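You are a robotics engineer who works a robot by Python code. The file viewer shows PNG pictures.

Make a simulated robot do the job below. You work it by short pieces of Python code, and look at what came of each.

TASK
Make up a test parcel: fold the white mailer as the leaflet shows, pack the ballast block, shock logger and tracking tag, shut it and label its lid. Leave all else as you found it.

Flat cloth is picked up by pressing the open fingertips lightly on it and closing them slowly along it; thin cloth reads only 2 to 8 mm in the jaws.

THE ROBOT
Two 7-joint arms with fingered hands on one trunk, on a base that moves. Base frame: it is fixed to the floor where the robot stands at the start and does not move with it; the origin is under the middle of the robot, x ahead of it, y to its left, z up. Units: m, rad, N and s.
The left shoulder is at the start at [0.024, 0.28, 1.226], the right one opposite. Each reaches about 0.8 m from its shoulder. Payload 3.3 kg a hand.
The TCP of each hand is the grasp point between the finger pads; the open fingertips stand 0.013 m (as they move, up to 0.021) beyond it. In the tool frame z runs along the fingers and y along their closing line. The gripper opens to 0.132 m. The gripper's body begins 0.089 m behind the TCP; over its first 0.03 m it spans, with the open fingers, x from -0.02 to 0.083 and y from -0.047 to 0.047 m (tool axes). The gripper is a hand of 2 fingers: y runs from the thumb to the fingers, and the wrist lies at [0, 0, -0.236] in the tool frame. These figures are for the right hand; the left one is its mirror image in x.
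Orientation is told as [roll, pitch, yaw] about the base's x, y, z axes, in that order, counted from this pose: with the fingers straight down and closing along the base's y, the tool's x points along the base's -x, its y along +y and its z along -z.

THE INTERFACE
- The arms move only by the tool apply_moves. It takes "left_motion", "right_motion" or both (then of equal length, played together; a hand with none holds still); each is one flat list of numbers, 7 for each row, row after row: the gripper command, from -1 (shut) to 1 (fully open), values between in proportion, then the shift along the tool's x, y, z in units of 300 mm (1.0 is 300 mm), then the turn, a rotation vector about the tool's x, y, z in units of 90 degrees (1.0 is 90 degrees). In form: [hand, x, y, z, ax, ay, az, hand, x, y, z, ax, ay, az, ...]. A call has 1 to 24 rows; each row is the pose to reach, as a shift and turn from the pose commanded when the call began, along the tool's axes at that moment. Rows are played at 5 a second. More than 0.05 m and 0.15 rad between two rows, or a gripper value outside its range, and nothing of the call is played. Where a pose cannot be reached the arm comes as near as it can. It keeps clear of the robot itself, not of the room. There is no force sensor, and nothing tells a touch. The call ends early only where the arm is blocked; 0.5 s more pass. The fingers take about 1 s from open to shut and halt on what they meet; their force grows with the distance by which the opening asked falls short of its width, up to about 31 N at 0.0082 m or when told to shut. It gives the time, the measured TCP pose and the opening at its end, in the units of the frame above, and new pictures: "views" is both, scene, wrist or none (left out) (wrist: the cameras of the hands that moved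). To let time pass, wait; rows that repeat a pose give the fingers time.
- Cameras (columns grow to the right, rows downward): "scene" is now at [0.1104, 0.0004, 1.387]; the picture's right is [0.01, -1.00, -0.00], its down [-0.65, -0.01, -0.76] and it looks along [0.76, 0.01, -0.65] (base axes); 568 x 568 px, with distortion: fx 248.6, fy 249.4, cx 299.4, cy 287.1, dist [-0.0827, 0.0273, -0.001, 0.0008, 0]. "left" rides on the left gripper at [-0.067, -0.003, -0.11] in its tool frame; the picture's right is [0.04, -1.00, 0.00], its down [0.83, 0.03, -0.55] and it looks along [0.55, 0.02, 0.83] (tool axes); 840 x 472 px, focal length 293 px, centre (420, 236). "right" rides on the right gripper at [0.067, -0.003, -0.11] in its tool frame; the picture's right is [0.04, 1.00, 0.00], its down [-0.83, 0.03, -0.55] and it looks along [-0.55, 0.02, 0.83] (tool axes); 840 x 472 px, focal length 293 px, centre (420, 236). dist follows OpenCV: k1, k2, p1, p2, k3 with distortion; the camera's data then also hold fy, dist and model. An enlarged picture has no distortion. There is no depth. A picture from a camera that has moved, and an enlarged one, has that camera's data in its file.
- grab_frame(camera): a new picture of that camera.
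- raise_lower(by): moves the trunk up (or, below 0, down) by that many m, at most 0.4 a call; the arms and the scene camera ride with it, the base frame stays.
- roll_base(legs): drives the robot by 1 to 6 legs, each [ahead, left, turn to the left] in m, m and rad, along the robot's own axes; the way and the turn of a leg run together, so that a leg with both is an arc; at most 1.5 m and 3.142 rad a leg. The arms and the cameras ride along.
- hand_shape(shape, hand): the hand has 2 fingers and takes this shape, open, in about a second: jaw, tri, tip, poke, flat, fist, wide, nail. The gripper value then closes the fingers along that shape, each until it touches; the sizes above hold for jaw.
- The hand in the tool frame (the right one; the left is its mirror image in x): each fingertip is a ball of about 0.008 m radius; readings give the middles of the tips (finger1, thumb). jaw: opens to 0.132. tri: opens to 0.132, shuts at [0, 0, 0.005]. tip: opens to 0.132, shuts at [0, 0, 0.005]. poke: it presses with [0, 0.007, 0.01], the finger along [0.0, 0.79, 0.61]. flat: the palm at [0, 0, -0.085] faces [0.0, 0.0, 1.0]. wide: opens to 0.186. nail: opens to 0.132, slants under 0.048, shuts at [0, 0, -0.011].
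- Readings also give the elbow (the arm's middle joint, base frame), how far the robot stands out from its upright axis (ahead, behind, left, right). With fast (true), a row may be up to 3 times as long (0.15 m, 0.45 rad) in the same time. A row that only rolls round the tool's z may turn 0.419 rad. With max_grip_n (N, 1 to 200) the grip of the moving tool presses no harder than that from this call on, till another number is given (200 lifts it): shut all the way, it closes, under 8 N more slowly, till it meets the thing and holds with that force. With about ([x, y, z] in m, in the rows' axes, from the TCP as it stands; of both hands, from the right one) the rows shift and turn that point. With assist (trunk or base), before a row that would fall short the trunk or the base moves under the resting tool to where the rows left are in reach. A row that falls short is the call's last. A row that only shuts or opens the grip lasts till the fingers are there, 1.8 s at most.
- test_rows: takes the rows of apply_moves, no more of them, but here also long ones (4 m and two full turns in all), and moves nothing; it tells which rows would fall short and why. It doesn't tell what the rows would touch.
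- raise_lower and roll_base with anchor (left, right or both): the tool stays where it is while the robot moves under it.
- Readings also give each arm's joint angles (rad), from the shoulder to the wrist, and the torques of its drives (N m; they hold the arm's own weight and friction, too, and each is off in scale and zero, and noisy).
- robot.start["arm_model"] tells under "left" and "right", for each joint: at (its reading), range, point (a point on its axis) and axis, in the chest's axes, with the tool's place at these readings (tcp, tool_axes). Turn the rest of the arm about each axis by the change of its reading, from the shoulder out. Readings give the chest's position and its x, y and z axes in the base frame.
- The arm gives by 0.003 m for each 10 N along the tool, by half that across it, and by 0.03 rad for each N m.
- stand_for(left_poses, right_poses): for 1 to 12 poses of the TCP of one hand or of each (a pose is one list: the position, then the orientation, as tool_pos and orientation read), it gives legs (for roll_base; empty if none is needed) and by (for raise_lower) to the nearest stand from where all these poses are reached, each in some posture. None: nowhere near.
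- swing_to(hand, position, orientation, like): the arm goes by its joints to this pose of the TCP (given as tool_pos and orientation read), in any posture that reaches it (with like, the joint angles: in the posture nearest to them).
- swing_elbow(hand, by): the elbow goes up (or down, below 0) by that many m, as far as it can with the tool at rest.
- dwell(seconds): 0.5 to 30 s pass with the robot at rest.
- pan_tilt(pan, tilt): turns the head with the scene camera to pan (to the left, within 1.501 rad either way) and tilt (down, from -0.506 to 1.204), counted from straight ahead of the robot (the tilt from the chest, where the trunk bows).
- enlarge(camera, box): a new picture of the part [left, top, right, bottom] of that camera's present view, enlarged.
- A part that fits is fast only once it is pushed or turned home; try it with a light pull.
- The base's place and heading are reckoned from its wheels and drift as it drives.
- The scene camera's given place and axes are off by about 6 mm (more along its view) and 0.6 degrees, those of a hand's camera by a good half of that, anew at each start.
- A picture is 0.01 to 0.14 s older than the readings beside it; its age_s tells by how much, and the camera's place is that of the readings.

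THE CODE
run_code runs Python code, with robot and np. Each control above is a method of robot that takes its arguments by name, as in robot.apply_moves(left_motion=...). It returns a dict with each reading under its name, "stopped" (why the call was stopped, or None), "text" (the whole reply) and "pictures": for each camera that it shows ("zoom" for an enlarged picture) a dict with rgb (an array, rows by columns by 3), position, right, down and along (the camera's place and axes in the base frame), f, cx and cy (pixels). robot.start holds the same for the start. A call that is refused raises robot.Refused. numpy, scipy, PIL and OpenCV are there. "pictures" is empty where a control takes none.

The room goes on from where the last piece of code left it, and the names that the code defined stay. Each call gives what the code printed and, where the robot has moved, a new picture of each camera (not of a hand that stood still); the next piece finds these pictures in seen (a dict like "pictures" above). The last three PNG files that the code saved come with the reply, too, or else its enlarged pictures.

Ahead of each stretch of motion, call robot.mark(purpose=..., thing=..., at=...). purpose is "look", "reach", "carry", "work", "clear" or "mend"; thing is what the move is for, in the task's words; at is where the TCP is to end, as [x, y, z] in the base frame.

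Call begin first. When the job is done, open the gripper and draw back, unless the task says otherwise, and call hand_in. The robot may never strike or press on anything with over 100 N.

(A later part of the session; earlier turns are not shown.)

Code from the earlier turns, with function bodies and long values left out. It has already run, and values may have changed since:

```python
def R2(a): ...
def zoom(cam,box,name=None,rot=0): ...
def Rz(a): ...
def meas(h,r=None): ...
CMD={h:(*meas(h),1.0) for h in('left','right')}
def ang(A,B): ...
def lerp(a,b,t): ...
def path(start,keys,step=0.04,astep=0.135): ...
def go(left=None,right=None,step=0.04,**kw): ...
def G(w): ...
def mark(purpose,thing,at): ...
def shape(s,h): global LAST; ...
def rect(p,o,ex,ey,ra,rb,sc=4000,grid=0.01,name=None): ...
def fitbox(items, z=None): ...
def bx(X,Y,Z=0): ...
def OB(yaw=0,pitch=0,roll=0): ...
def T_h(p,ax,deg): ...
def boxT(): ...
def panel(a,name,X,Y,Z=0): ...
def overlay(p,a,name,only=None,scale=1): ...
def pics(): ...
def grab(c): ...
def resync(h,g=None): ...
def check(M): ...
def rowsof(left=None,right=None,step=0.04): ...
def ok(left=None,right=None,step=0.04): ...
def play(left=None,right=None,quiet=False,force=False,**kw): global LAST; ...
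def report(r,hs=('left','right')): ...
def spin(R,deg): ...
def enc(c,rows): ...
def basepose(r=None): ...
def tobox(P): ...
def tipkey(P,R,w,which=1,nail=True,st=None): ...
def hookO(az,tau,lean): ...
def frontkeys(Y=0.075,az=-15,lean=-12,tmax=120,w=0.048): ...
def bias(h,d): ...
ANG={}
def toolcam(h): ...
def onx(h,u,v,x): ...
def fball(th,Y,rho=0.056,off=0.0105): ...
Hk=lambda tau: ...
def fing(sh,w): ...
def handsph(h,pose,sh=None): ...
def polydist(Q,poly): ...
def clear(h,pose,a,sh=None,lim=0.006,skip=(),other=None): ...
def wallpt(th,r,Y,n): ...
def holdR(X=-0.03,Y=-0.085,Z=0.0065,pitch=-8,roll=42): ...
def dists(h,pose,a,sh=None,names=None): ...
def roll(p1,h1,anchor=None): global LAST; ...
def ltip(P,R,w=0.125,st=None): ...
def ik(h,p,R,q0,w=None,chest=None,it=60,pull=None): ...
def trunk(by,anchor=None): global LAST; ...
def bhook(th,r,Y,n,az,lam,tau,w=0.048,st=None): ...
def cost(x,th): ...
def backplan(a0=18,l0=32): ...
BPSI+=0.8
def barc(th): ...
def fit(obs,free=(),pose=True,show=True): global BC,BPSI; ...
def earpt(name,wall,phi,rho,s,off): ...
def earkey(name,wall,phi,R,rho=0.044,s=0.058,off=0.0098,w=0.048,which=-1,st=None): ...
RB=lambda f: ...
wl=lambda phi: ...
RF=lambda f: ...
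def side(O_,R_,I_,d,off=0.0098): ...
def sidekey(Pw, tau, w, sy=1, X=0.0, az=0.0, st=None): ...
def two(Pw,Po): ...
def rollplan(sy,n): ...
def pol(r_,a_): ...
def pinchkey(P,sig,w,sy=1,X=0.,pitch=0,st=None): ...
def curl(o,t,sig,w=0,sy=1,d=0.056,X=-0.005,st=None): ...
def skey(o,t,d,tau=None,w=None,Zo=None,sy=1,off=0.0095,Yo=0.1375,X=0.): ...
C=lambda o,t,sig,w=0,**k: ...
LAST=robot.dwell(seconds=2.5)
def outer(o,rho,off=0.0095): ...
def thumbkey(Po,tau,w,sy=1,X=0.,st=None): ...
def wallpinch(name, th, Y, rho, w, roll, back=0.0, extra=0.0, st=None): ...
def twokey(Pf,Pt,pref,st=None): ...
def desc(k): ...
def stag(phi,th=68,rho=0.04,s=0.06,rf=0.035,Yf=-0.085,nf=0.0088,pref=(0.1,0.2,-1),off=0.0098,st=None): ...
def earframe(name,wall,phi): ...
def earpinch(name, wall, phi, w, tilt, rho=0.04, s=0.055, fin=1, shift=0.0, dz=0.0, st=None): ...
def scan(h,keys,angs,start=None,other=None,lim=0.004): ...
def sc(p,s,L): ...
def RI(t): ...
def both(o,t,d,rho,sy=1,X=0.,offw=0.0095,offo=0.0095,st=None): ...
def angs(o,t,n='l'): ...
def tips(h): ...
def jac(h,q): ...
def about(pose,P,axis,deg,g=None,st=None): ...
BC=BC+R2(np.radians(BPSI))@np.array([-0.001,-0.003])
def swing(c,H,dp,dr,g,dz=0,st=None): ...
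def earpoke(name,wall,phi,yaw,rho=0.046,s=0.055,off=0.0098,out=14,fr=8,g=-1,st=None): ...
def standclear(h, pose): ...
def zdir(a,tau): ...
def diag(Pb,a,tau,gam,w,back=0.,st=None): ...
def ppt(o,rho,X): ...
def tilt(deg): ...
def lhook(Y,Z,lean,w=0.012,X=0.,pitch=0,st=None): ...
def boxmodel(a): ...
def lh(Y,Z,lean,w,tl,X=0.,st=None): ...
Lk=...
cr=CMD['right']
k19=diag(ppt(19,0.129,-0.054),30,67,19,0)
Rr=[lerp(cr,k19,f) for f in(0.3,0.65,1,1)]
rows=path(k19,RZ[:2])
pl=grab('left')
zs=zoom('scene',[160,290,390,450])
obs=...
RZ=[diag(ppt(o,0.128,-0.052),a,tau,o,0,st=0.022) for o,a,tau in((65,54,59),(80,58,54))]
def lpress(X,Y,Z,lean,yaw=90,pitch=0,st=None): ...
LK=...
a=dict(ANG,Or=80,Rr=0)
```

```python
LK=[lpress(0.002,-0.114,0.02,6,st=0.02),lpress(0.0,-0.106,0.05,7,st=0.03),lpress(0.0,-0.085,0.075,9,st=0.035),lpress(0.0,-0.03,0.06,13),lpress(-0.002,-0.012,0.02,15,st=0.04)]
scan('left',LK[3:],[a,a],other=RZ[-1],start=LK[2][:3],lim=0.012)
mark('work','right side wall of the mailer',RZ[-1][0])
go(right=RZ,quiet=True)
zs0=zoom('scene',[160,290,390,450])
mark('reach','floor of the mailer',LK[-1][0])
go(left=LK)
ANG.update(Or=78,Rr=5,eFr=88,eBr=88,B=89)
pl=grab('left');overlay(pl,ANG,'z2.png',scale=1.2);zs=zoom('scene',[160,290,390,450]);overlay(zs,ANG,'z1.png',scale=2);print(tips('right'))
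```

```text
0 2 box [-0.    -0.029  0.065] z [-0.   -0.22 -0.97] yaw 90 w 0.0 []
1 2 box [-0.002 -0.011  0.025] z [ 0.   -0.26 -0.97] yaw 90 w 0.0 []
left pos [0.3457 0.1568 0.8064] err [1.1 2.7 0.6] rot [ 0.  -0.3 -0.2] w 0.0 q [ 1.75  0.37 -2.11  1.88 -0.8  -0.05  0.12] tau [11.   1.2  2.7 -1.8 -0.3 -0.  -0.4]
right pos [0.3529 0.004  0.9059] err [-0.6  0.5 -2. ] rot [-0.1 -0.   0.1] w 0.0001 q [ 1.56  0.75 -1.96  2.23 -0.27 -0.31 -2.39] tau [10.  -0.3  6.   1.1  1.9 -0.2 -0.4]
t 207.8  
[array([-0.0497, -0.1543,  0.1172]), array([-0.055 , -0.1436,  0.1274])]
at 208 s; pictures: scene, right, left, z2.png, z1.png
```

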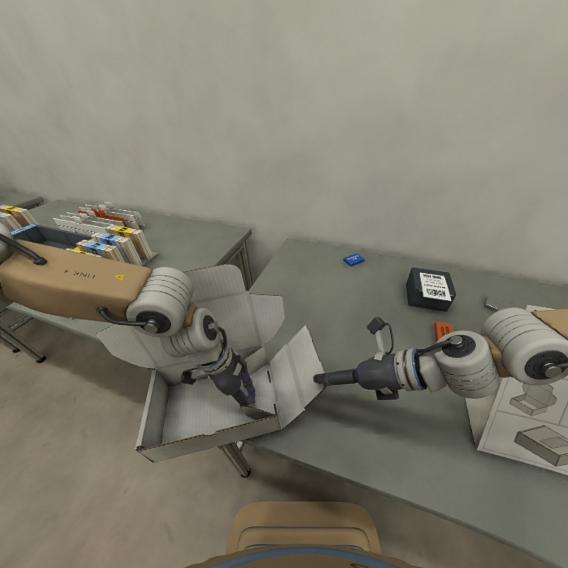

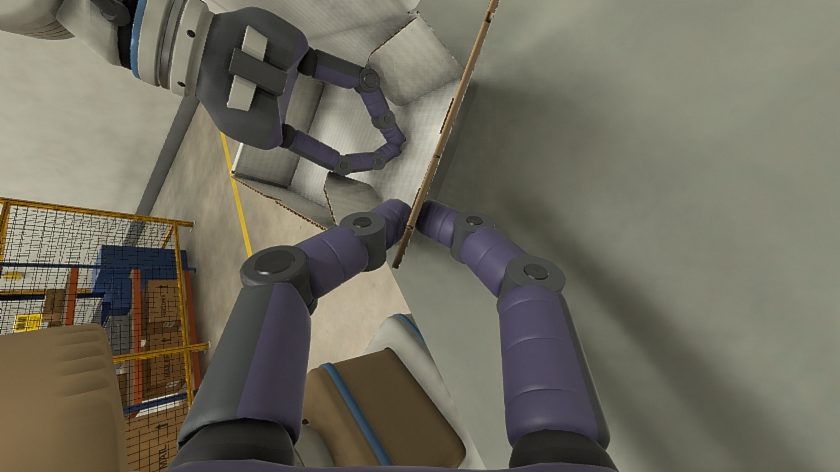

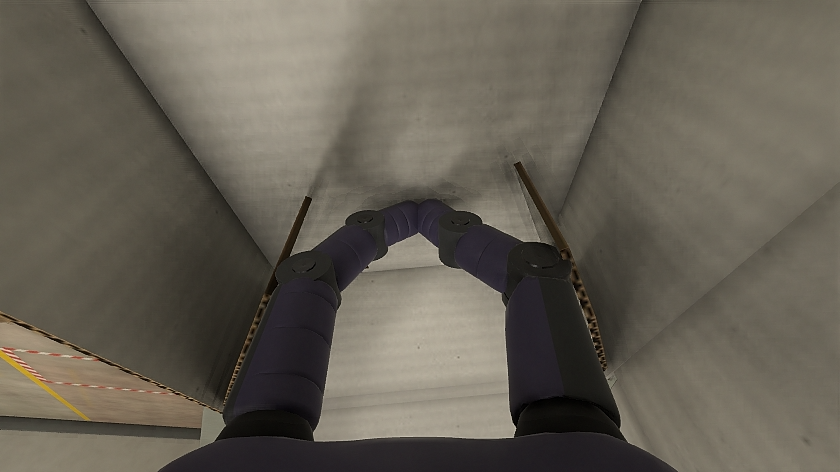

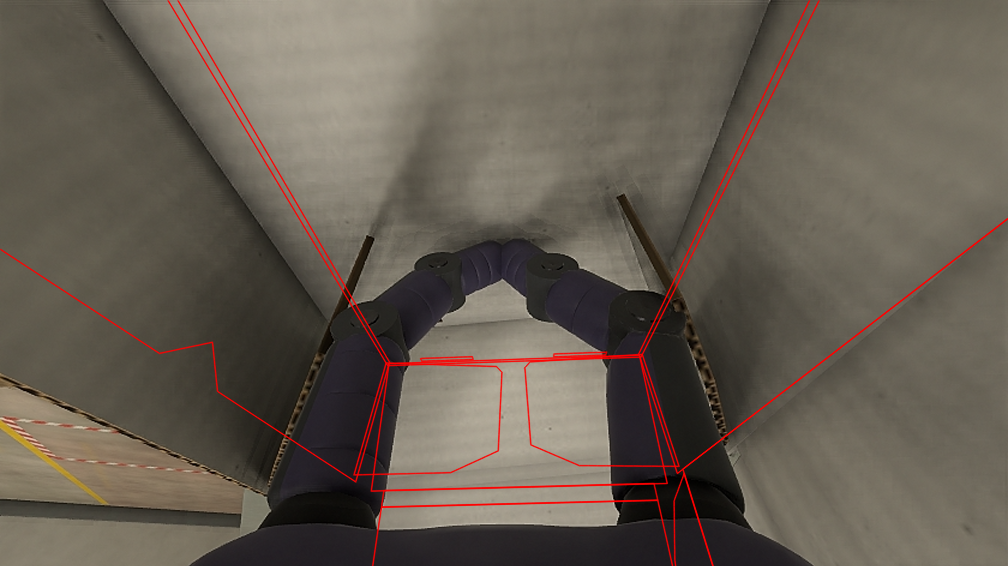

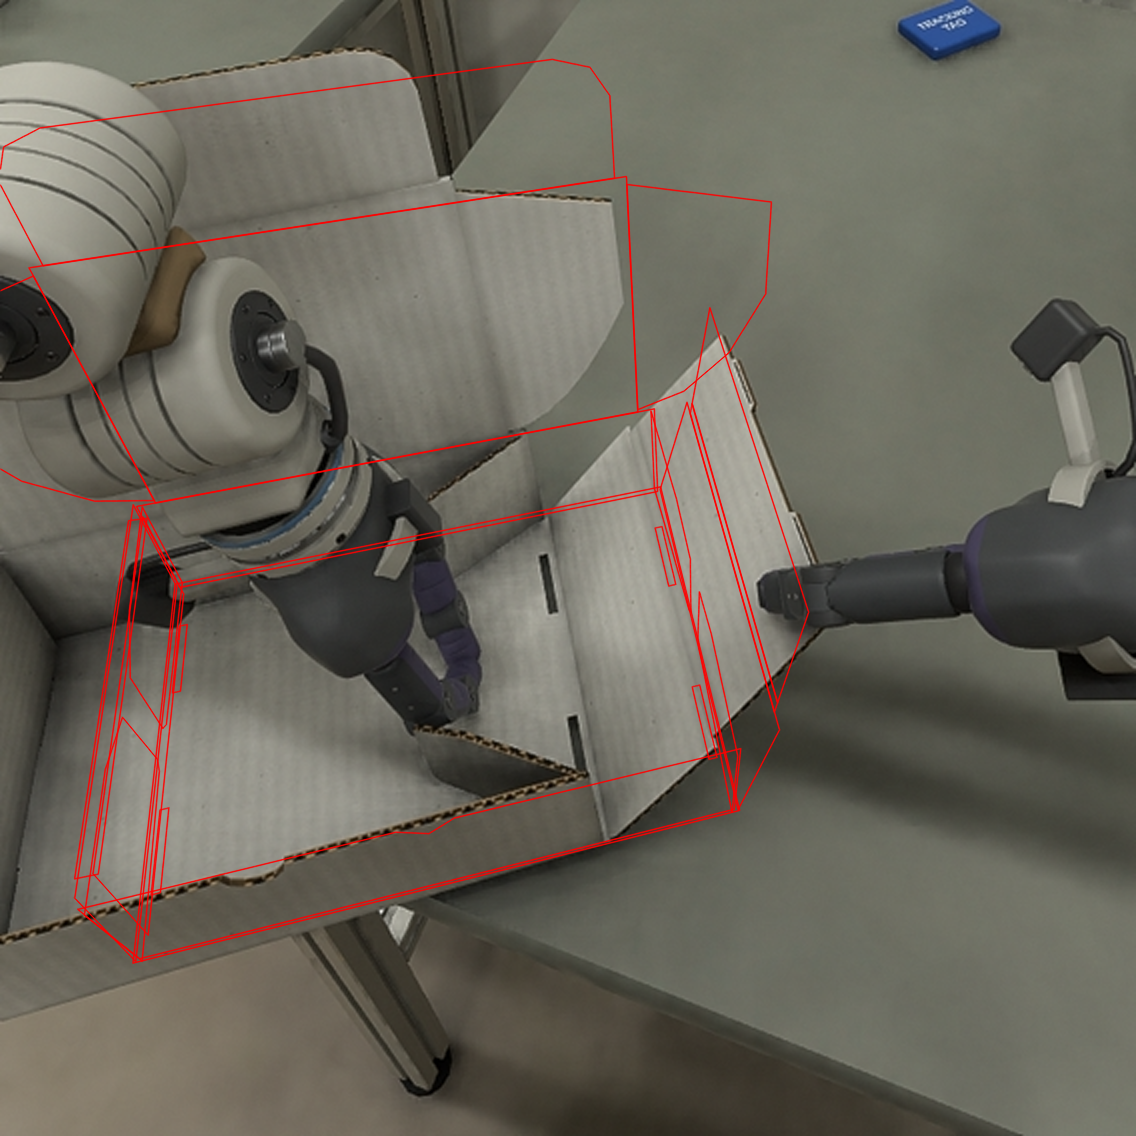

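```python
zs=zoom('scene',[120,290,350,480]);pr=grab('right')
BC=BC+R2(np.radians(BPSI))@np.array([0.0,0.055]);ANG.update(Or=45,Rr=3,eFr=150,eBr=152,tiltx=6)
overlay(zs,ANG,'z1.png',scale=2);overlay(pl,ANG,'z2.png',scale=1.2);overlay(pr,ANG,'z3.png',scale=1.5)
```

```text
at 208 s; pictures: z1.png, z2.png, z3.png
```

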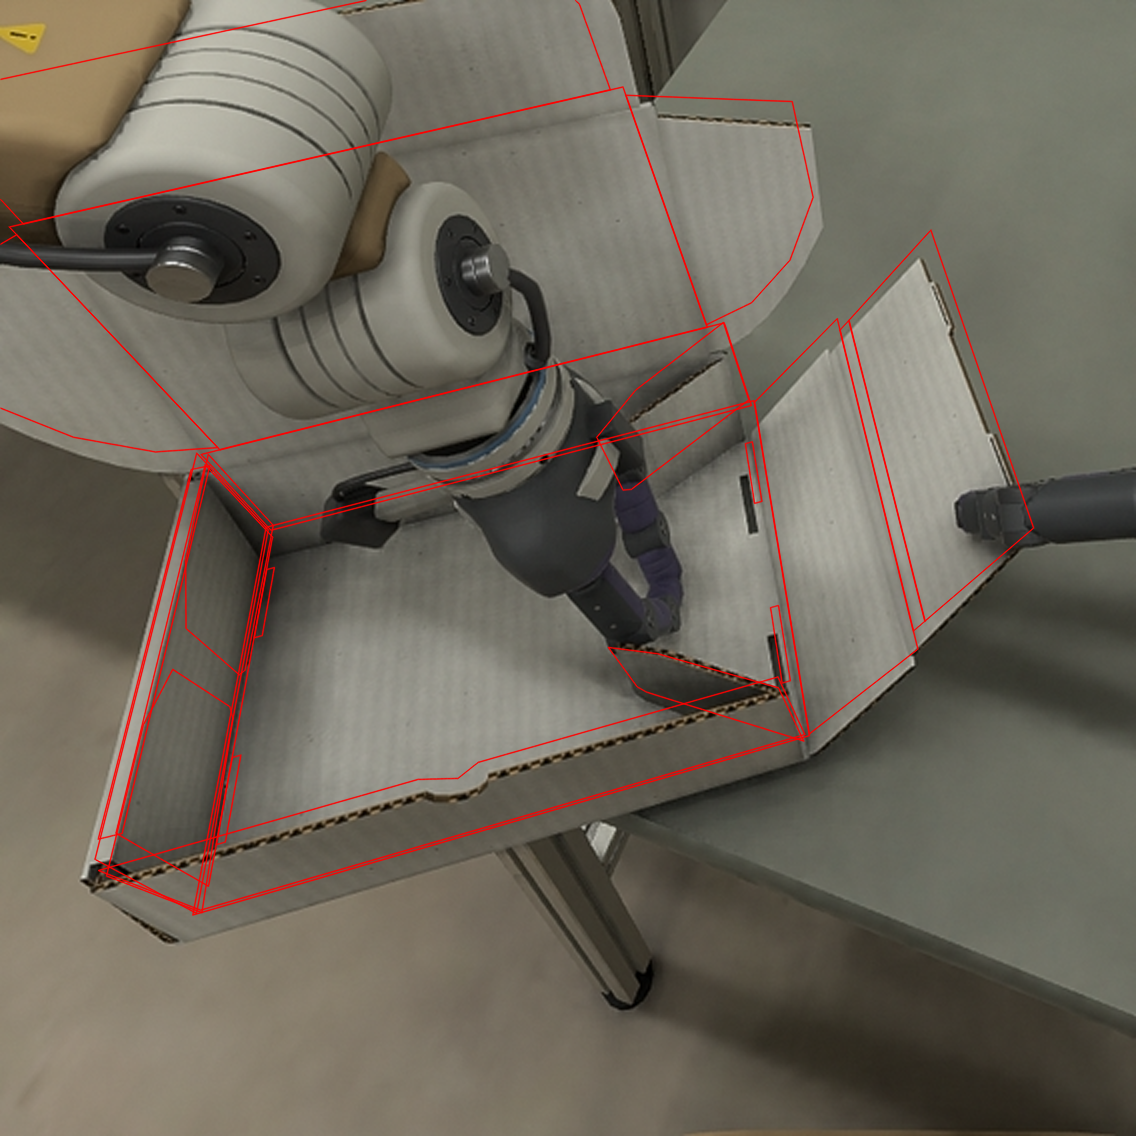

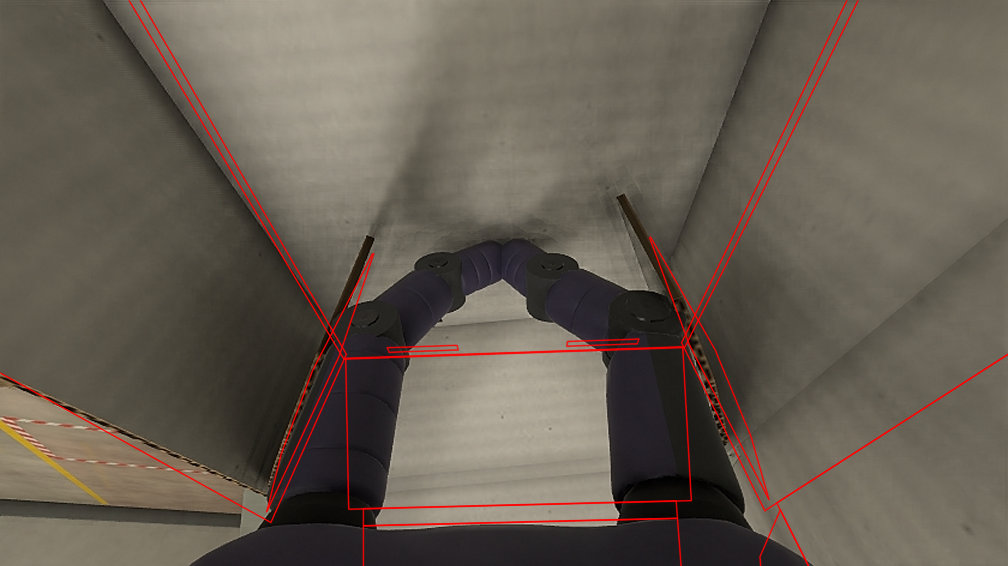

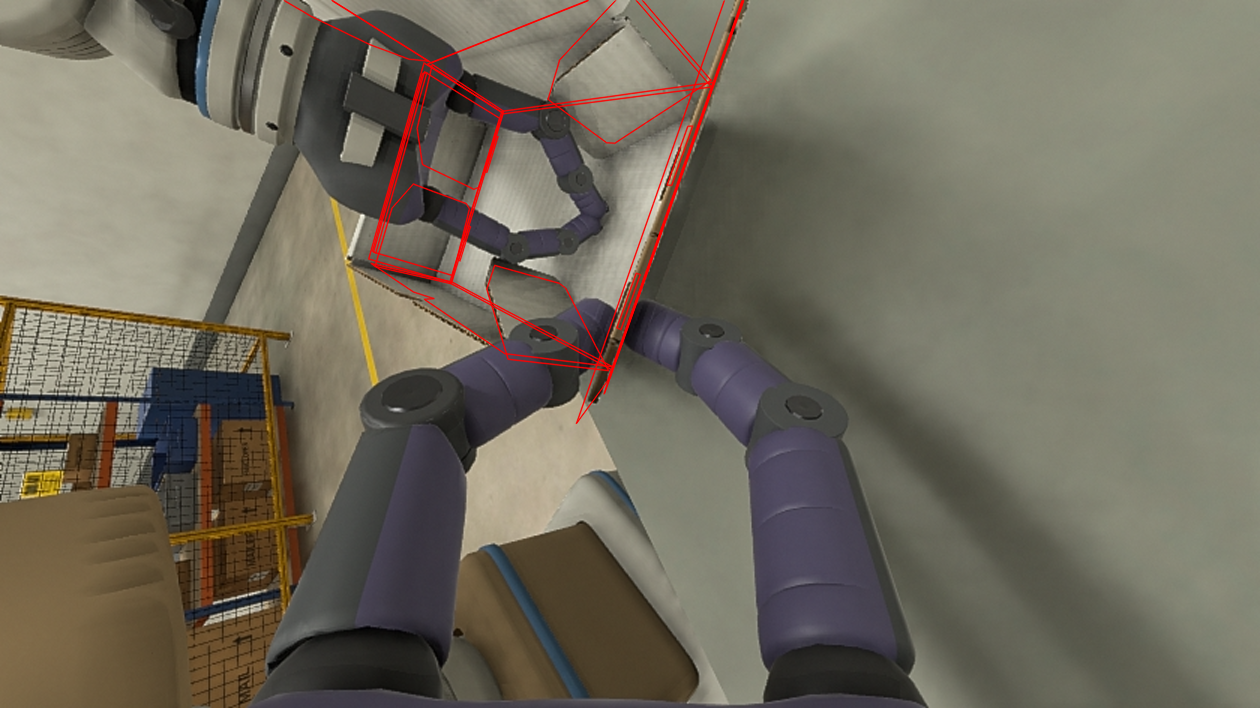

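```python
obs=sc(zs,2,[(914,662,'Or',-.0837,-.2015),(827,349,'Or',.0837,-.2015),(84,880,'Ol',-.0837,.2015,-.0015),(175,941,'base',-.0845,.129,-.003),(786,692,'F',-.156,-.1245,-.0015),(808,757,'base',-.0845,-.1265,-.003),(190,473,'Ol',.0837,.2015,-.0015),(921,258,'Ir',.078,-.279),(274,557,'base',.083,.118),(745,476,'base',.0604,-.1203),(753,532,'base',.0265,-.1203),(772,635,'base',-.0265,-.1203),(726,352,'B',.156,-.1245,-.0015),(809,126,'Dr',.2884,-.18)])
obs+=sc(pl,1.2,[(266,495,'F',-.156,-.1245,-.0015),(371,237,'eFr',-.088,-.2017,-.0015),(621,195,'eBr',.088,-.2017,-.0015),(735,458,'B',.156,-.1245,-.0015)])
obs+=sc(pr,1.5,[(348,260,'Ol',-.0837,.2015,-.0015),(626,20,'B',.156,-.1245,-.0015),(603,158,'eBr',.088,-.2017,-.0015),(593,402,'Ir',-.078,-.279,-.0015),(494,259,'eFr',-.138,-.2017,-.0015)])
fit(obs,free=('F','eFr','eBr','B','Or','Rr','tiltx','tilt'))
print(tips('left'),tips('right'));print([panel(ANG,'base',x,y).round(3) for x in(-.0845,.0845) for y in(-.1265,.1265)])
def local(P,name='base'): return (np.linalg.inv(boxT()@boxmodel(ANG)[name][0])@np.r_[P,1])[:3].round(4)
def tipsW(h):
    p,R=meas(h);return [p+R@np.array(t) for t in LAST[h+'_fingertips']]
print([local(t) for t in tipsW('left')],[local(t,'Ir') for t in tipsW('right')])
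```

```text
BC [0.3088 0.2209] yaw 24.73 {'F': 86.8, 'eFr': 145.3, 'eBr': 154.1, 'B': 89.6, 'Or': 48.4, 'Rr': 0.1, 'tiltx': 2.2, 'tilt': 3.5} res [0.7 0.9 1.6 2.7 0.2 1.7 0.9 1.4 1.8 0.9 0.5 1.  1.  2.2 1.  0.4 0.6 1.6 0.3 1.9 2.  0.7 1.3] 
cam [[-2.6  0.3  4.1  7.7 -0.8  1. ]
 [ 1.5  3.3  1.  -1.5  3.5  2.3]
 [ 1.1 -3.6 -0.2 -0.8 -2.4 -0.6]]
[array([ 0.002 , -0.0745,  0.0213]), array([ 0.0125, -0.0752,  0.0219])] [array([-0.0463, -0.218 ,  0.1172]), array([-0.0515, -0.2073,  0.1274])]
[array([0.285, 0.071, 0.801]), array([0.179, 0.301, 0.791]), array([0.438, 0.142, 0.791]), array([0.333, 0.371, 0.781])]
[array([ 0.0012, -0.0753,  0.0083]), array([ 0.0116, -0.076 ,  0.0095])] [array([-0.0525, -0.2631, -0.0082]), array([-0.0583, -0.2639,  0.0063])]
at 208 s; pictures: none, as the robot has not moved
```

```python
flat=dict(ANG,tilt=0,tiltx=0)
def earsweep(k):
    out=[]
    for n in('eFr','eBr'):
        out.append(round(min(dists('left',k,dict(flat,**{n:p}),names=[n])[1][n].min() for p in range(85,156,5))*1000,1))
    return out
print(desc(CMD['left']))
for X,Y,lean,pitch,yaw in((0.005,-0.074,35,0,90),(0.005,-0.074,45,0,90),(0.005,-0.073,48,0,90),(0.005,-0.073,48,-6,90),(0.003,-0.072,48,-4,90),(0.003,-0.072,48,0,84),(0.003,-0.072,48,0,96)):
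    k=lpress(X,Y,0.008,lean,yaw,pitch);print(X,Y,lean,pitch,yaw,earsweep(k),clear('left',k,dict(flat,eFr=90,eBr=90),lim=0.012),ok(left=[k]))
```

```text
('box', array([ 0.005, -0.076,  0.025]), 'z', array([-0.01, -0.26, -0.97]), 'yaw', 89, 'w', 0.0)
0.005 -0.074 35 0 90 [np.float64(5.8), np.float64(-0.7)] {'base': 'ftip+1i', 'table': 'ftip+4'} True
0.005 -0.074 45 0 90 [np.float64(9.2), np.float64(1.4)] {'base': 'ftip+0i', 'table': 'ftip+3'} True
0.005 -0.073 48 0 90 [np.float64(10.3), np.float64(2.6)] {'base': 'ftip+0i', 'table': 'ftip+3'} True
0.005 -0.073 48 -6 90 [np.float64(7.6), np.float64(4.3)] {'base': 'ftip-0i', 'table': 'ftip+3'} True
0.003 -0.072 48 -4 90 [np.float64(7.7), np.float64(6.3)] {'base': 'ftip+0i', 'table': 'ftip+3'} True
0.003 -0.072 48 0 84 [np.float64(10.5), np.float64(3.7)] {'base': 'ftip-0i', 'table': 'ftip+3'} True
0.003 -0.072 48 0 96 [np.float64(8.7), np.float64(5.8)] {'base': 'ttip-0i', 'table': 'ttip+3'} True
at 208 s; pictures: scene
```

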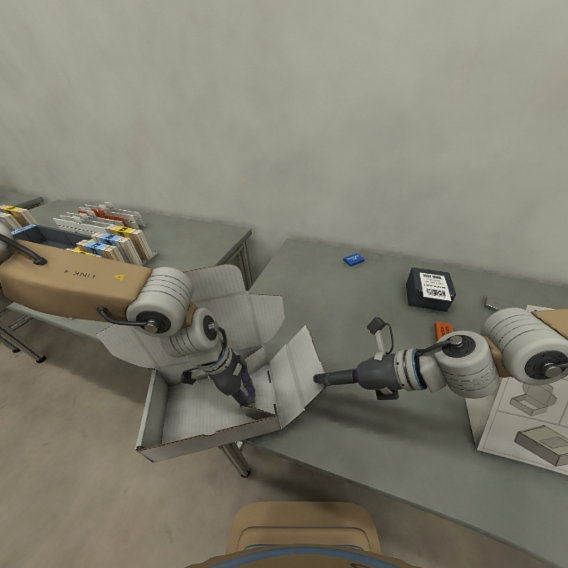

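```python
cr=CMD['right'];kr=(cr[0]+[0,0,-0.011]+Rz(BPSI)@[-0.003,0.003,0],cr[1],-1)
Lk=[lpress(0.003,-0.076,0.011,15,90,-1),lpress(0.001,-0.076,0.003,16,90,-2),lpress(0.0,-0.0755,0.002,23,90,-3),lpress(0.0,-0.0745,0.002,30,90,-4),lpress(0.0,-0.0735,0.002,37,90,-4),lpress(0.0,-0.0725,0.002,44,90,-4)]
mark('mend','right ears of the mailer',Lk[-1][0])
play(Lk,[lerp(cr,kr,0.6)]+[kr]*5)
ANG.update(tilt=0,tiltx=0,Or=52,eFr=86,eBr=86)
pl=grab('left');overlay(pl,ANG,'z2.png',scale=1.5);zs=zoom('scene',[120,290,350,480]);overlay(zs,ANG,'z1.png',scale=2);print(tips('right'),tips('left'))
```

```text
left pos [0.3406 0.16   0.7942] err [3.2 2.  7.6] rot [-0.5 -0.9 -0.1] w 0.0 q [ 1.44  0.84 -2.14  2.01 -0.17 -0.19 -0.43] tau [ 1.6  0.1 -3.  -1.9 -3.  -0.4 -0.3]
right pos [0.3506 0.0052 0.8983] err [1.1 0.3 1.4] rot [-0.2 -0.  -0. ] w 0.0007 q [ 1.56  0.74 -2.    2.21 -0.22 -0.32 -2.41] tau [ 8.5 -2.1  4.2  1.6  0.9  0.3 -0.4]
t 209.4  
[array([-0.0479, -0.2159,  0.1096]), array([-0.053 , -0.2052,  0.1197])] [array([ 0.0013, -0.0722,  0.0099]), array([ 0.0095, -0.0713,  0.0112])]
at 209 s; pictures: scene, right, left, z2.png, z1.png
```

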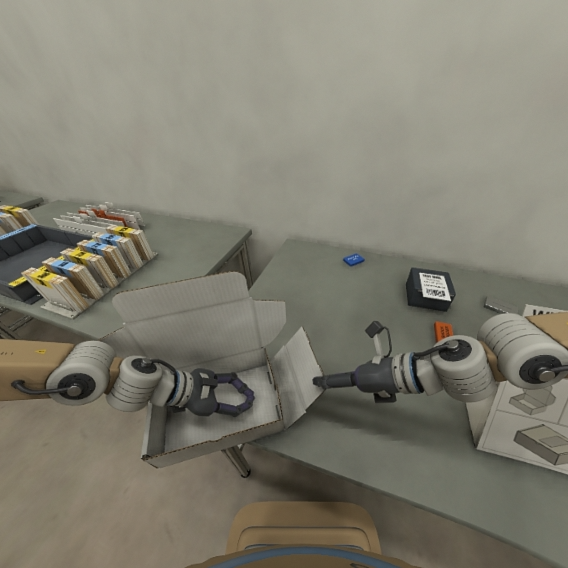

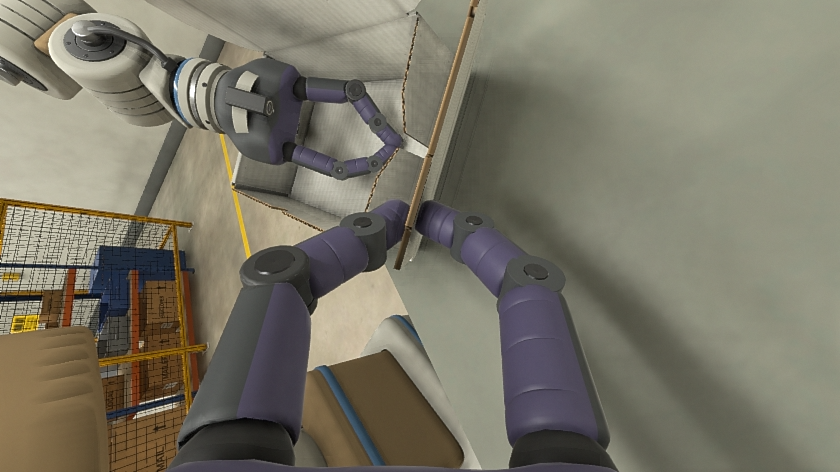

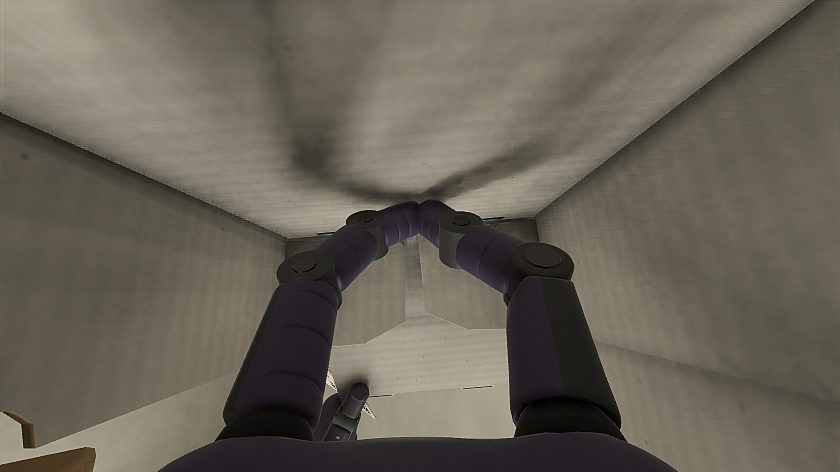

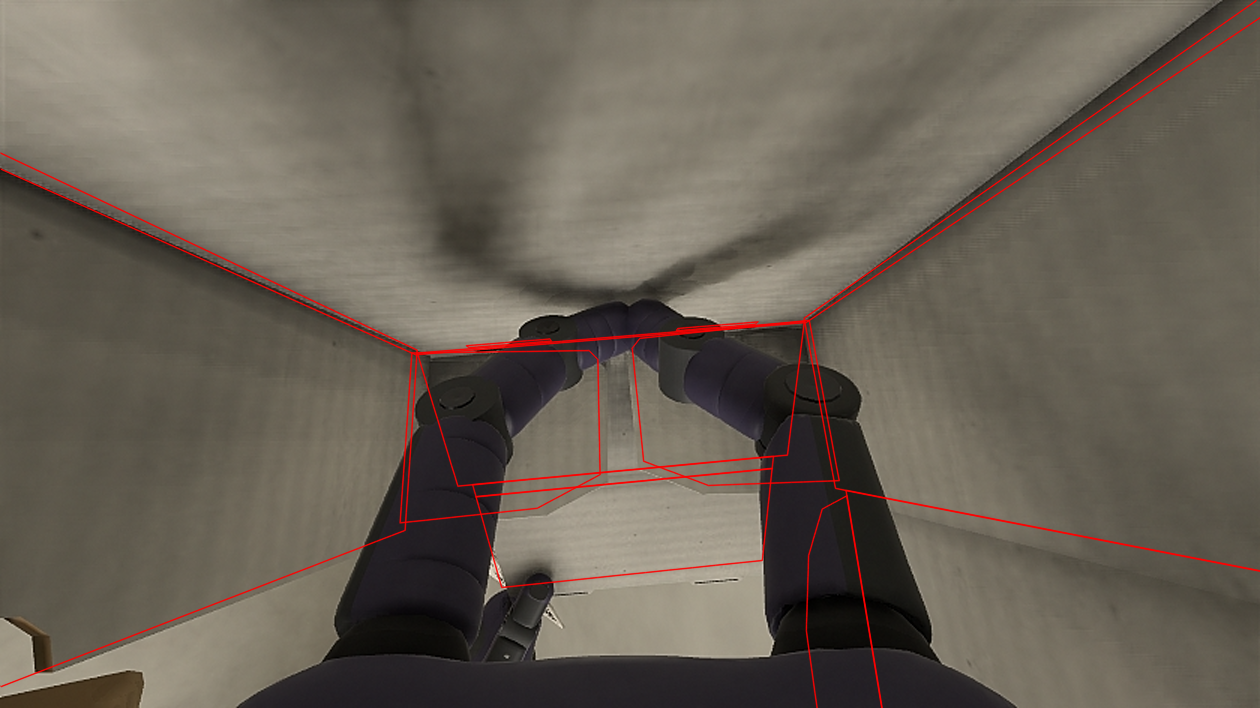

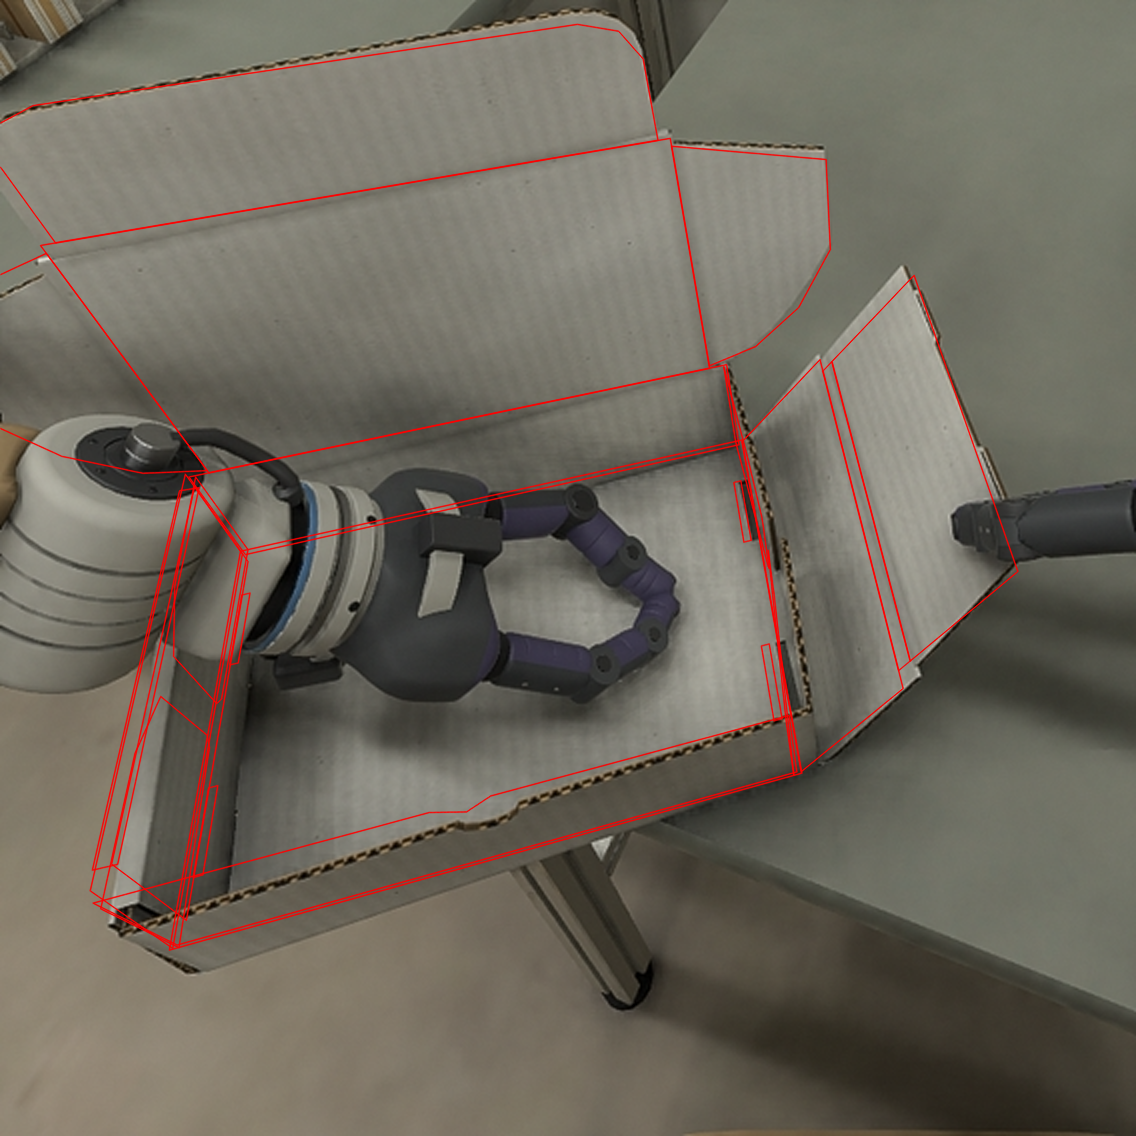

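```python
obs=sc(zs,2,[(920,673,'Or',-.0837,-.2015),(818,355,'Or',.0837,-.2015),(110,922,'Ol',-.0837,.2015,-.0015),(198,972,'base',-.0845,.129,-.003),(809,711,'F',-.156,-.1245,-.0015),(903,266,'Ir',.078,-.279),(744,480,'base',.0604,-.1203),(782,643,'base',-.0265,-.1203),(727,365,'B',.156,-.1245,-.0015),(824,148,'Dr',.2884,-.18)])
obs+=sc(pl,1.5,[(427,357,'base',-.083,-.123),(803,327,'base',.083,-.123),(607,487,'eFr',-.138,-.2017,-.0015),(636,469,'eBr',.138,-.2017,-.0015),(707,493,'eBr',.150,-.1765)])
fit(obs,free=('F','eFr','eBr','B','Or','Rr'))
Lk=[lpress(0.004,-0.068,0.02,40,90,-4,st=0.02),lpress(0.008,-0.03,0.022,25,90,-4),lpress(0.008,-0.02,0.009,20,90,-4),lpress(0.007,-0.02,0.0,20,90,-4,st=0.01)]
scan('left',Lk,[ANG]*4,lim=0.008);print(Lk[-1][0])
mark('reach','floor of the mailer',Lk[-1][0])
go(left=Lk)
pl=grab('left');overlay(pl,ANG,'z2.png',scale=1.5);zs=zoom('scene',[120,290,350,480]);overlay(zs,ANG,'z1.png',scale=2);print(tips('right'),tips('left'))
```

```text
BC [0.3068 0.2151] yaw 27.26 {'F': 86.6, 'eFr': 89.8, 'eBr': 89.4, 'B': 89.1, 'Or': 53.3, 'Rr': 1.8} res [0.8 0.5 1.1 2.6 1.5 1.3 0.7 1.7 2.1 2.3 2.3 0.6 4.1 3.3 0.7] 
cam [[-0.8 -1.7  2.1  6.4  0.5 -1.6]
 [ 0.8  1.7 -2.2  0.   4.   1.2]]
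0 1 box [ 0.004 -0.065  0.024] z [ 0.07 -0.64 -0.76] yaw 93 w 0.0 []
1 2 box [ 0.008 -0.028  0.027] z [ 0.07 -0.42 -0.9 ] yaw 92 w 0.0 []
2 1 box [ 0.008 -0.018  0.014] z [ 0.07 -0.34 -0.94] yaw 91 w 0.0 [{'base': 'ftip+1i', 'table': 'ftip+4'}]
3 1 box [ 0.007 -0.018  0.005] z [ 0.07 -0.34 -0.94] yaw 91 w 0.0 [{'base': 'ftip-8i', 'table': 'ftip-5'}]
[0.3211 0.2019 0.7857]
left pos [0.3239 0.2007 0.797 ] err [ 2.8 -1.2 11.3] rot [-0.6 -0.9 -0.1] w 0.0 q [ 1.73  0.63 -2.18  2.1  -0.69 -0.28  0.05] tau [ 2.8  0.1 -3.1 -2.5 -2.6  0.3 -0.3]
right pos [0.3506 0.0056 0.898 ] err [1.1 0.6 1.1] rot [-0.2 -0.  -0. ] w 0.0 q [ 1.56  0.74 -2.    2.22 -0.23 -0.32 -2.4 ] tau [ 9.3 -0.9  5.8  1.7  1.6  0.3 -0.4]
t 210.7  
[array([-0.052 , -0.2081,  0.1081]), array([-0.0575, -0.1981,  0.1194])] [array([ 0.005 , -0.0225,  0.0115]), array([ 0.0147, -0.0224,  0.0131])]
at 211 s; pictures: scene, left, z2.png, z1.png
```

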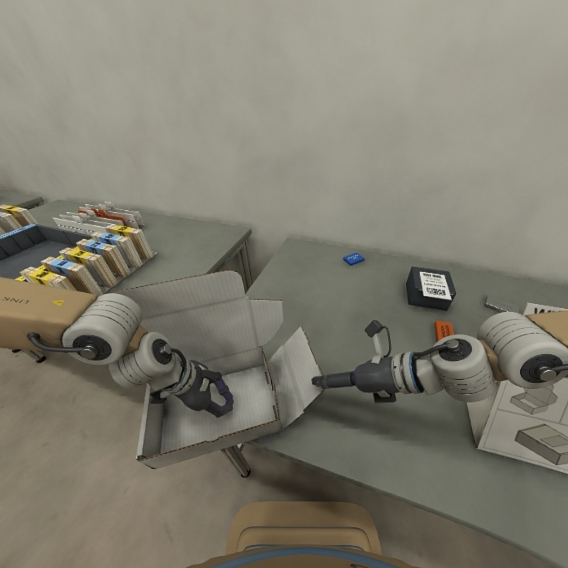

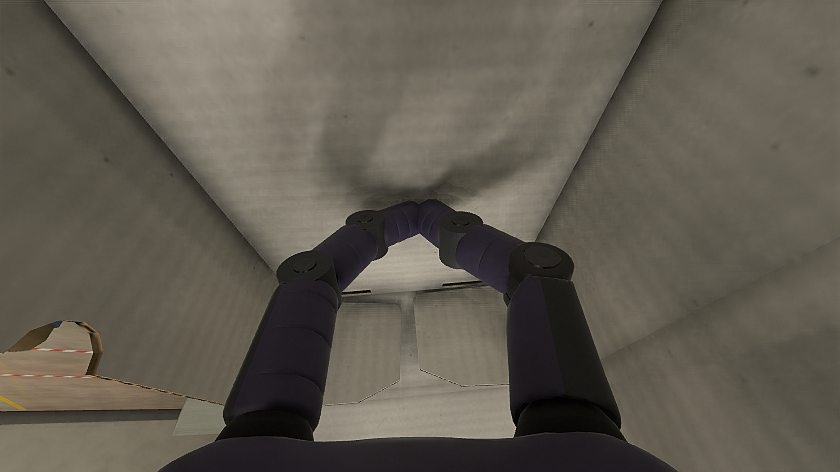

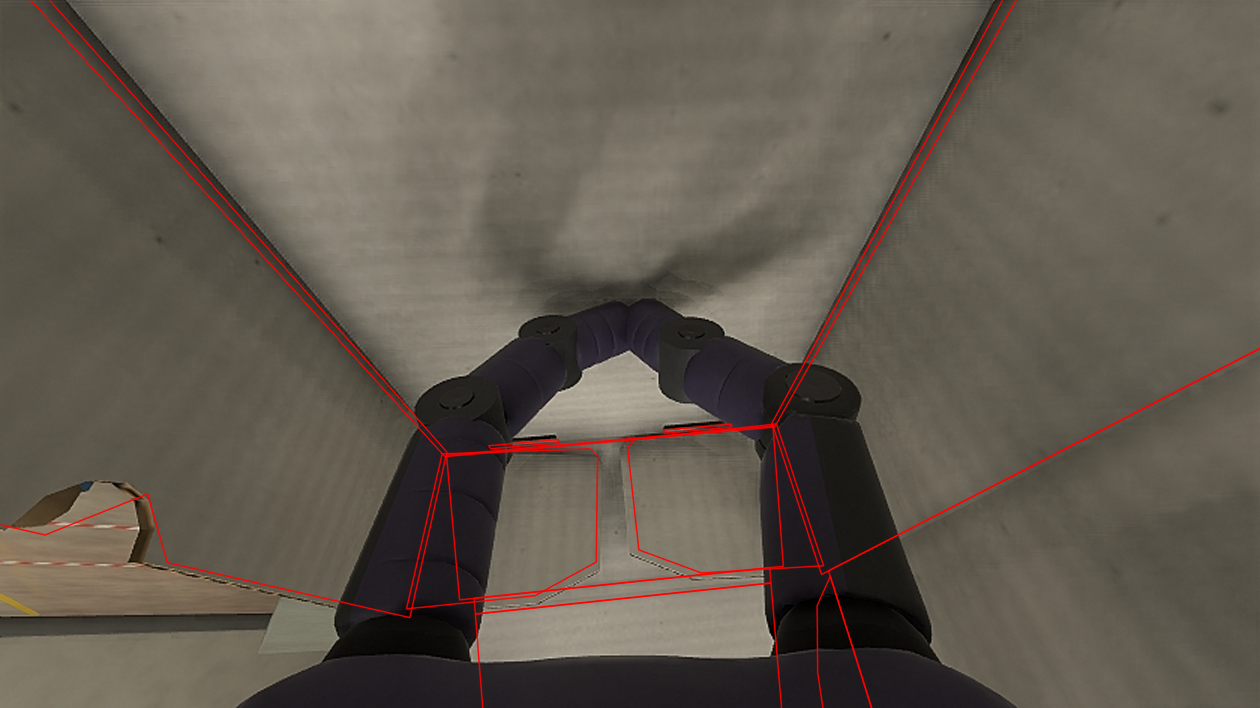

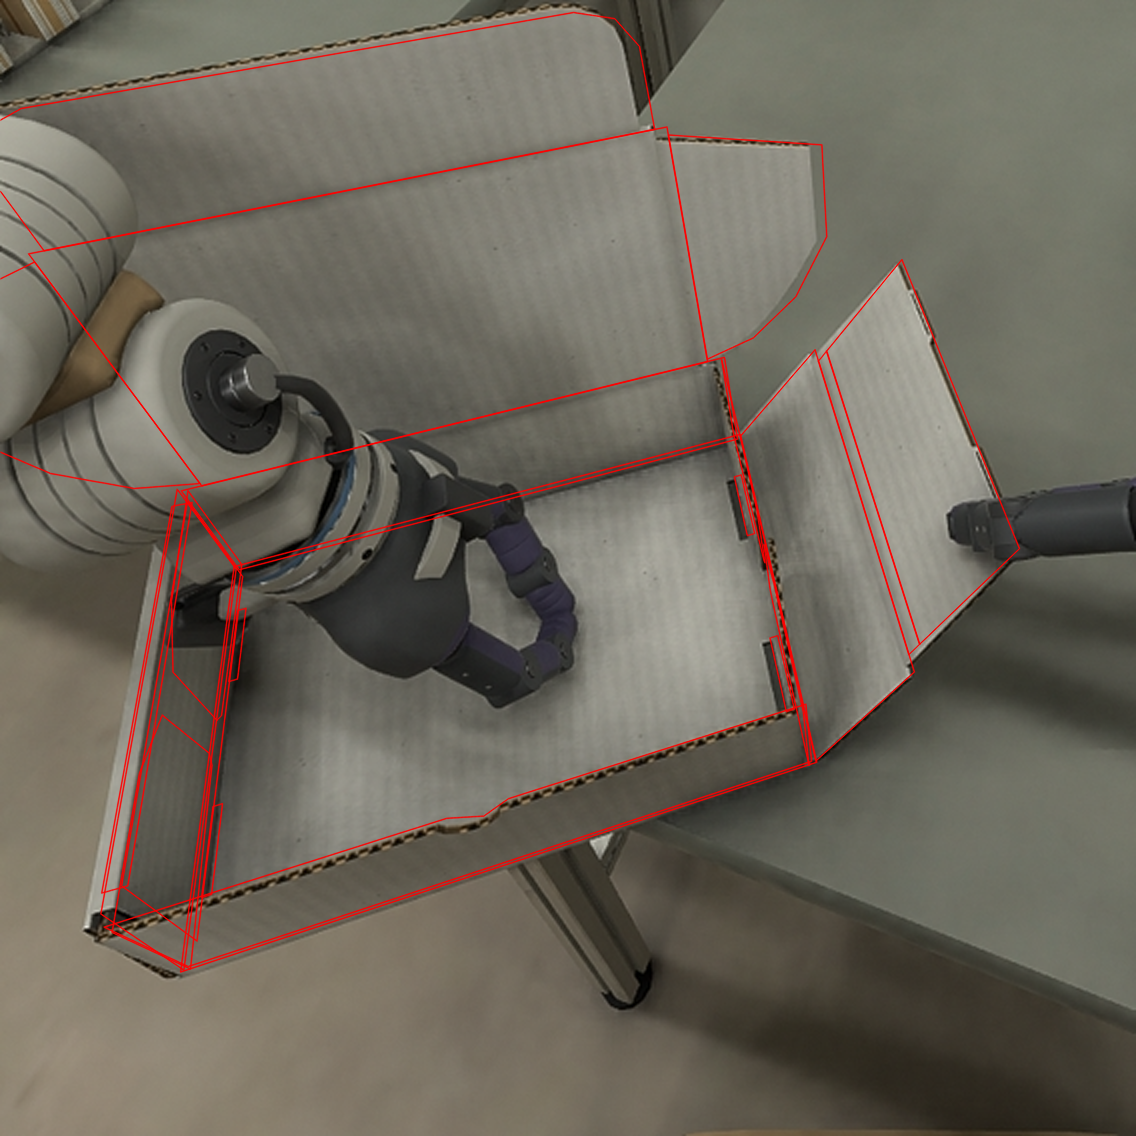

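```python
BC=BC+R2(np.radians(BPSI))@np.array([-0.001,0.004])
def P3(X,p): return bx(X,-p[0],p[1])
def sp(o,t,d,off=0.0095): return side(o,*RI(t),d,off)
def rk(F,T,X,pitch=25,st=None):
    F=np.array(F);T=np.array(T);v=(F-T)/np.linalg.norm(F-T);dn=np.array([v[1],-v[0]])   # (outward y, Z) direction of the hand's axis
    p=np.radians(pitch);return twokey(P3(X,F),P3(X,T),(np.sin(p),-dn[0]*np.cos(p),dn[1]*np.cos(p)),st)
def fo(F,D,tau): return np.array(F)+D*np.array([-np.cos(np.radians(tau)),np.sin(np.radians(tau))])
def ra(o,t,end=1): 
    a=angs(o,t,'r');a['_end']=end;return a
K=[(diag(ppt(68,0.136,-0.055),52,58,68,0,st=0.025),ra(68,0))]
for o,t,d,D,tau,X,pi in((82,3,.052,.04,48,-.054,30),(90,16,.05,.056,54,-.052,27),(90,40,.047,.056,52,-.048,24),(90,62,.040,.056,45,-.044,22)):
    F=sp(o,t,d,0.008);K.append((rk(F,fo(F,D,tau),X,pi,0.022),ra(o,t)))
K.append((rk(sp(90,66,.028,.010),sp(90,66,.058,.008),-.04,20,0.02),ra(90,66)))
K.append((rk((0.134,0.089),sp(90,76,.055,.008),-.033,18,0.02),ra(90,76)))
for t,d,rho,X in((95,.052,.056,-.026),(115,.052,.046,-.02),(135,.056,.032,-.015),(150,.061,.02,-.012)):
    K.append((rk(outer(90,rho,0.0095),sp(90,t,d,0.0085),X,15,0.012),ra(90,t)))
scan('right',[k for k,a in K],[a for k,a in K]);print(ok(right=[k for k,a in K]))
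```

```text
0 2 box [-0.057 -0.181  0.127] z [ 0.52  0.67 -0.53] yaw -161 w 0.0 [{'Ir': 'ftip-3o'}]
1 3 box [-0.056 -0.141  0.149] z [ 0.5   0.64 -0.58] yaw 180 w 0.024 [{'Ir': 'ftip-2o'}]
2 2 box [-0.054 -0.107  0.156] z [ 0.45  0.72 -0.52] yaw 180 w 0.039 [{'Ir': 'ftip-2o'}]
3 2 box [-0.05  -0.085  0.145] z [ 0.41  0.72 -0.56] yaw -180 w 0.039 [{'Ir': 'ftip-2o'}]
4 2 box [-0.046 -0.073  0.126] z [ 0.37  0.66 -0.66] yaw 180 w 0.039 [{'Ir': 'ftip-2o'}]
5 4 box [-0.042 -0.087  0.107] z [ 0.34  0.32 -0.88] yaw -180 w 0.014 [{'Ir': 'ttip-1o'}]
6 2 box [-0.035 -0.102  0.098] z [ 0.31  0.12 -0.94] yaw -180 w 0.049 [{'Ir': 'ttip-2o'}]
7 3 box [-0.027 -0.104  0.071] z [ 0.26  0.31 -0.92] yaw -180 w 0.057 [{'eFr': 'ftip+2o', 'Or': 'ftip-0o', 'Ir': 'ttip-1o'}]
8 2 box [-0.021 -0.104  0.056] z [ 0.26  0.19 -0.95] yaw 180 w 0.053 [{'eFr': 'ftip+3o', 'Or': 'ftip-0o', 'Ir': 'ttip-1o'}]
9 2 box [-0.016 -0.106  0.04 ] z [ 0.26  0.13 -0.96] yaw -180 w 0.047 [{'eFr': 'ftip+3o', 'Or': 'ftip-0o', 'Ir': 'ttip-1o'}]
10 2 box [-0.013 -0.11   0.026] z [ 0.26  0.1  -0.96] yaw -180 w 0.039 [{'eFr': 'ftip+3o', 'Or': 'ftip-0o', 'Ir': 'ttip-1o'}]
True
at 211 s; pictures: scene
```

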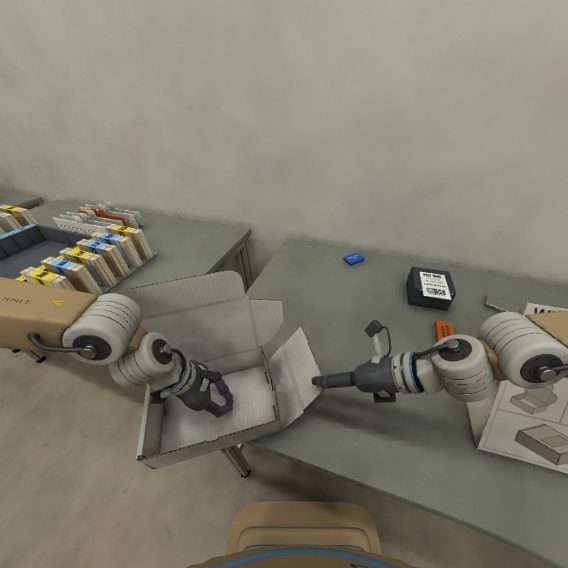

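```python
mark('work','right side wall of the mailer',K[4][0][0])
go(right=[k for k,a in K[:5]],max_grip_n=8)
a=K[4][1];pl=grab('left');overlay(pl,a,'z2.png',scale=1.5);zs=zoom('scene',[220,320,330,450]);overlay(zs,a,'z1.png',scale=1.6);print(tips('right'),tips('left'))
```

```text
left pos [0.324  0.201  0.7969] err [ 2.9 -0.9 11.2] rot [-0.3 -0.8 -0. ] w 0.0 q [ 1.73  0.63 -2.18  2.1  -0.69 -0.28  0.06] tau [ 3.4  1.1 -3.8 -2.6 -2.9  0.1 -0.4]
right pos [0.2963 0.1324 0.9077] err [-0.6  0.2  0.3] rot [-0.1 -0.1  0.2] w 0.0397 q [ 1.65  0.2  -1.88  2.03 -0.44 -0.4  -1.7 ] tau [10.7 -1.1  5.4  0.4  1.2 -0.2 -0.3]
t 213.4  
[array([-0.0449, -0.0886,  0.1034]), array([-0.0453, -0.0496,  0.1441])] [array([ 0.0062, -0.0262,  0.0113]), array([ 0.0159, -0.0261,  0.013 ])]
at 213 s; pictures: scene, right, z2.png, z1.png
```

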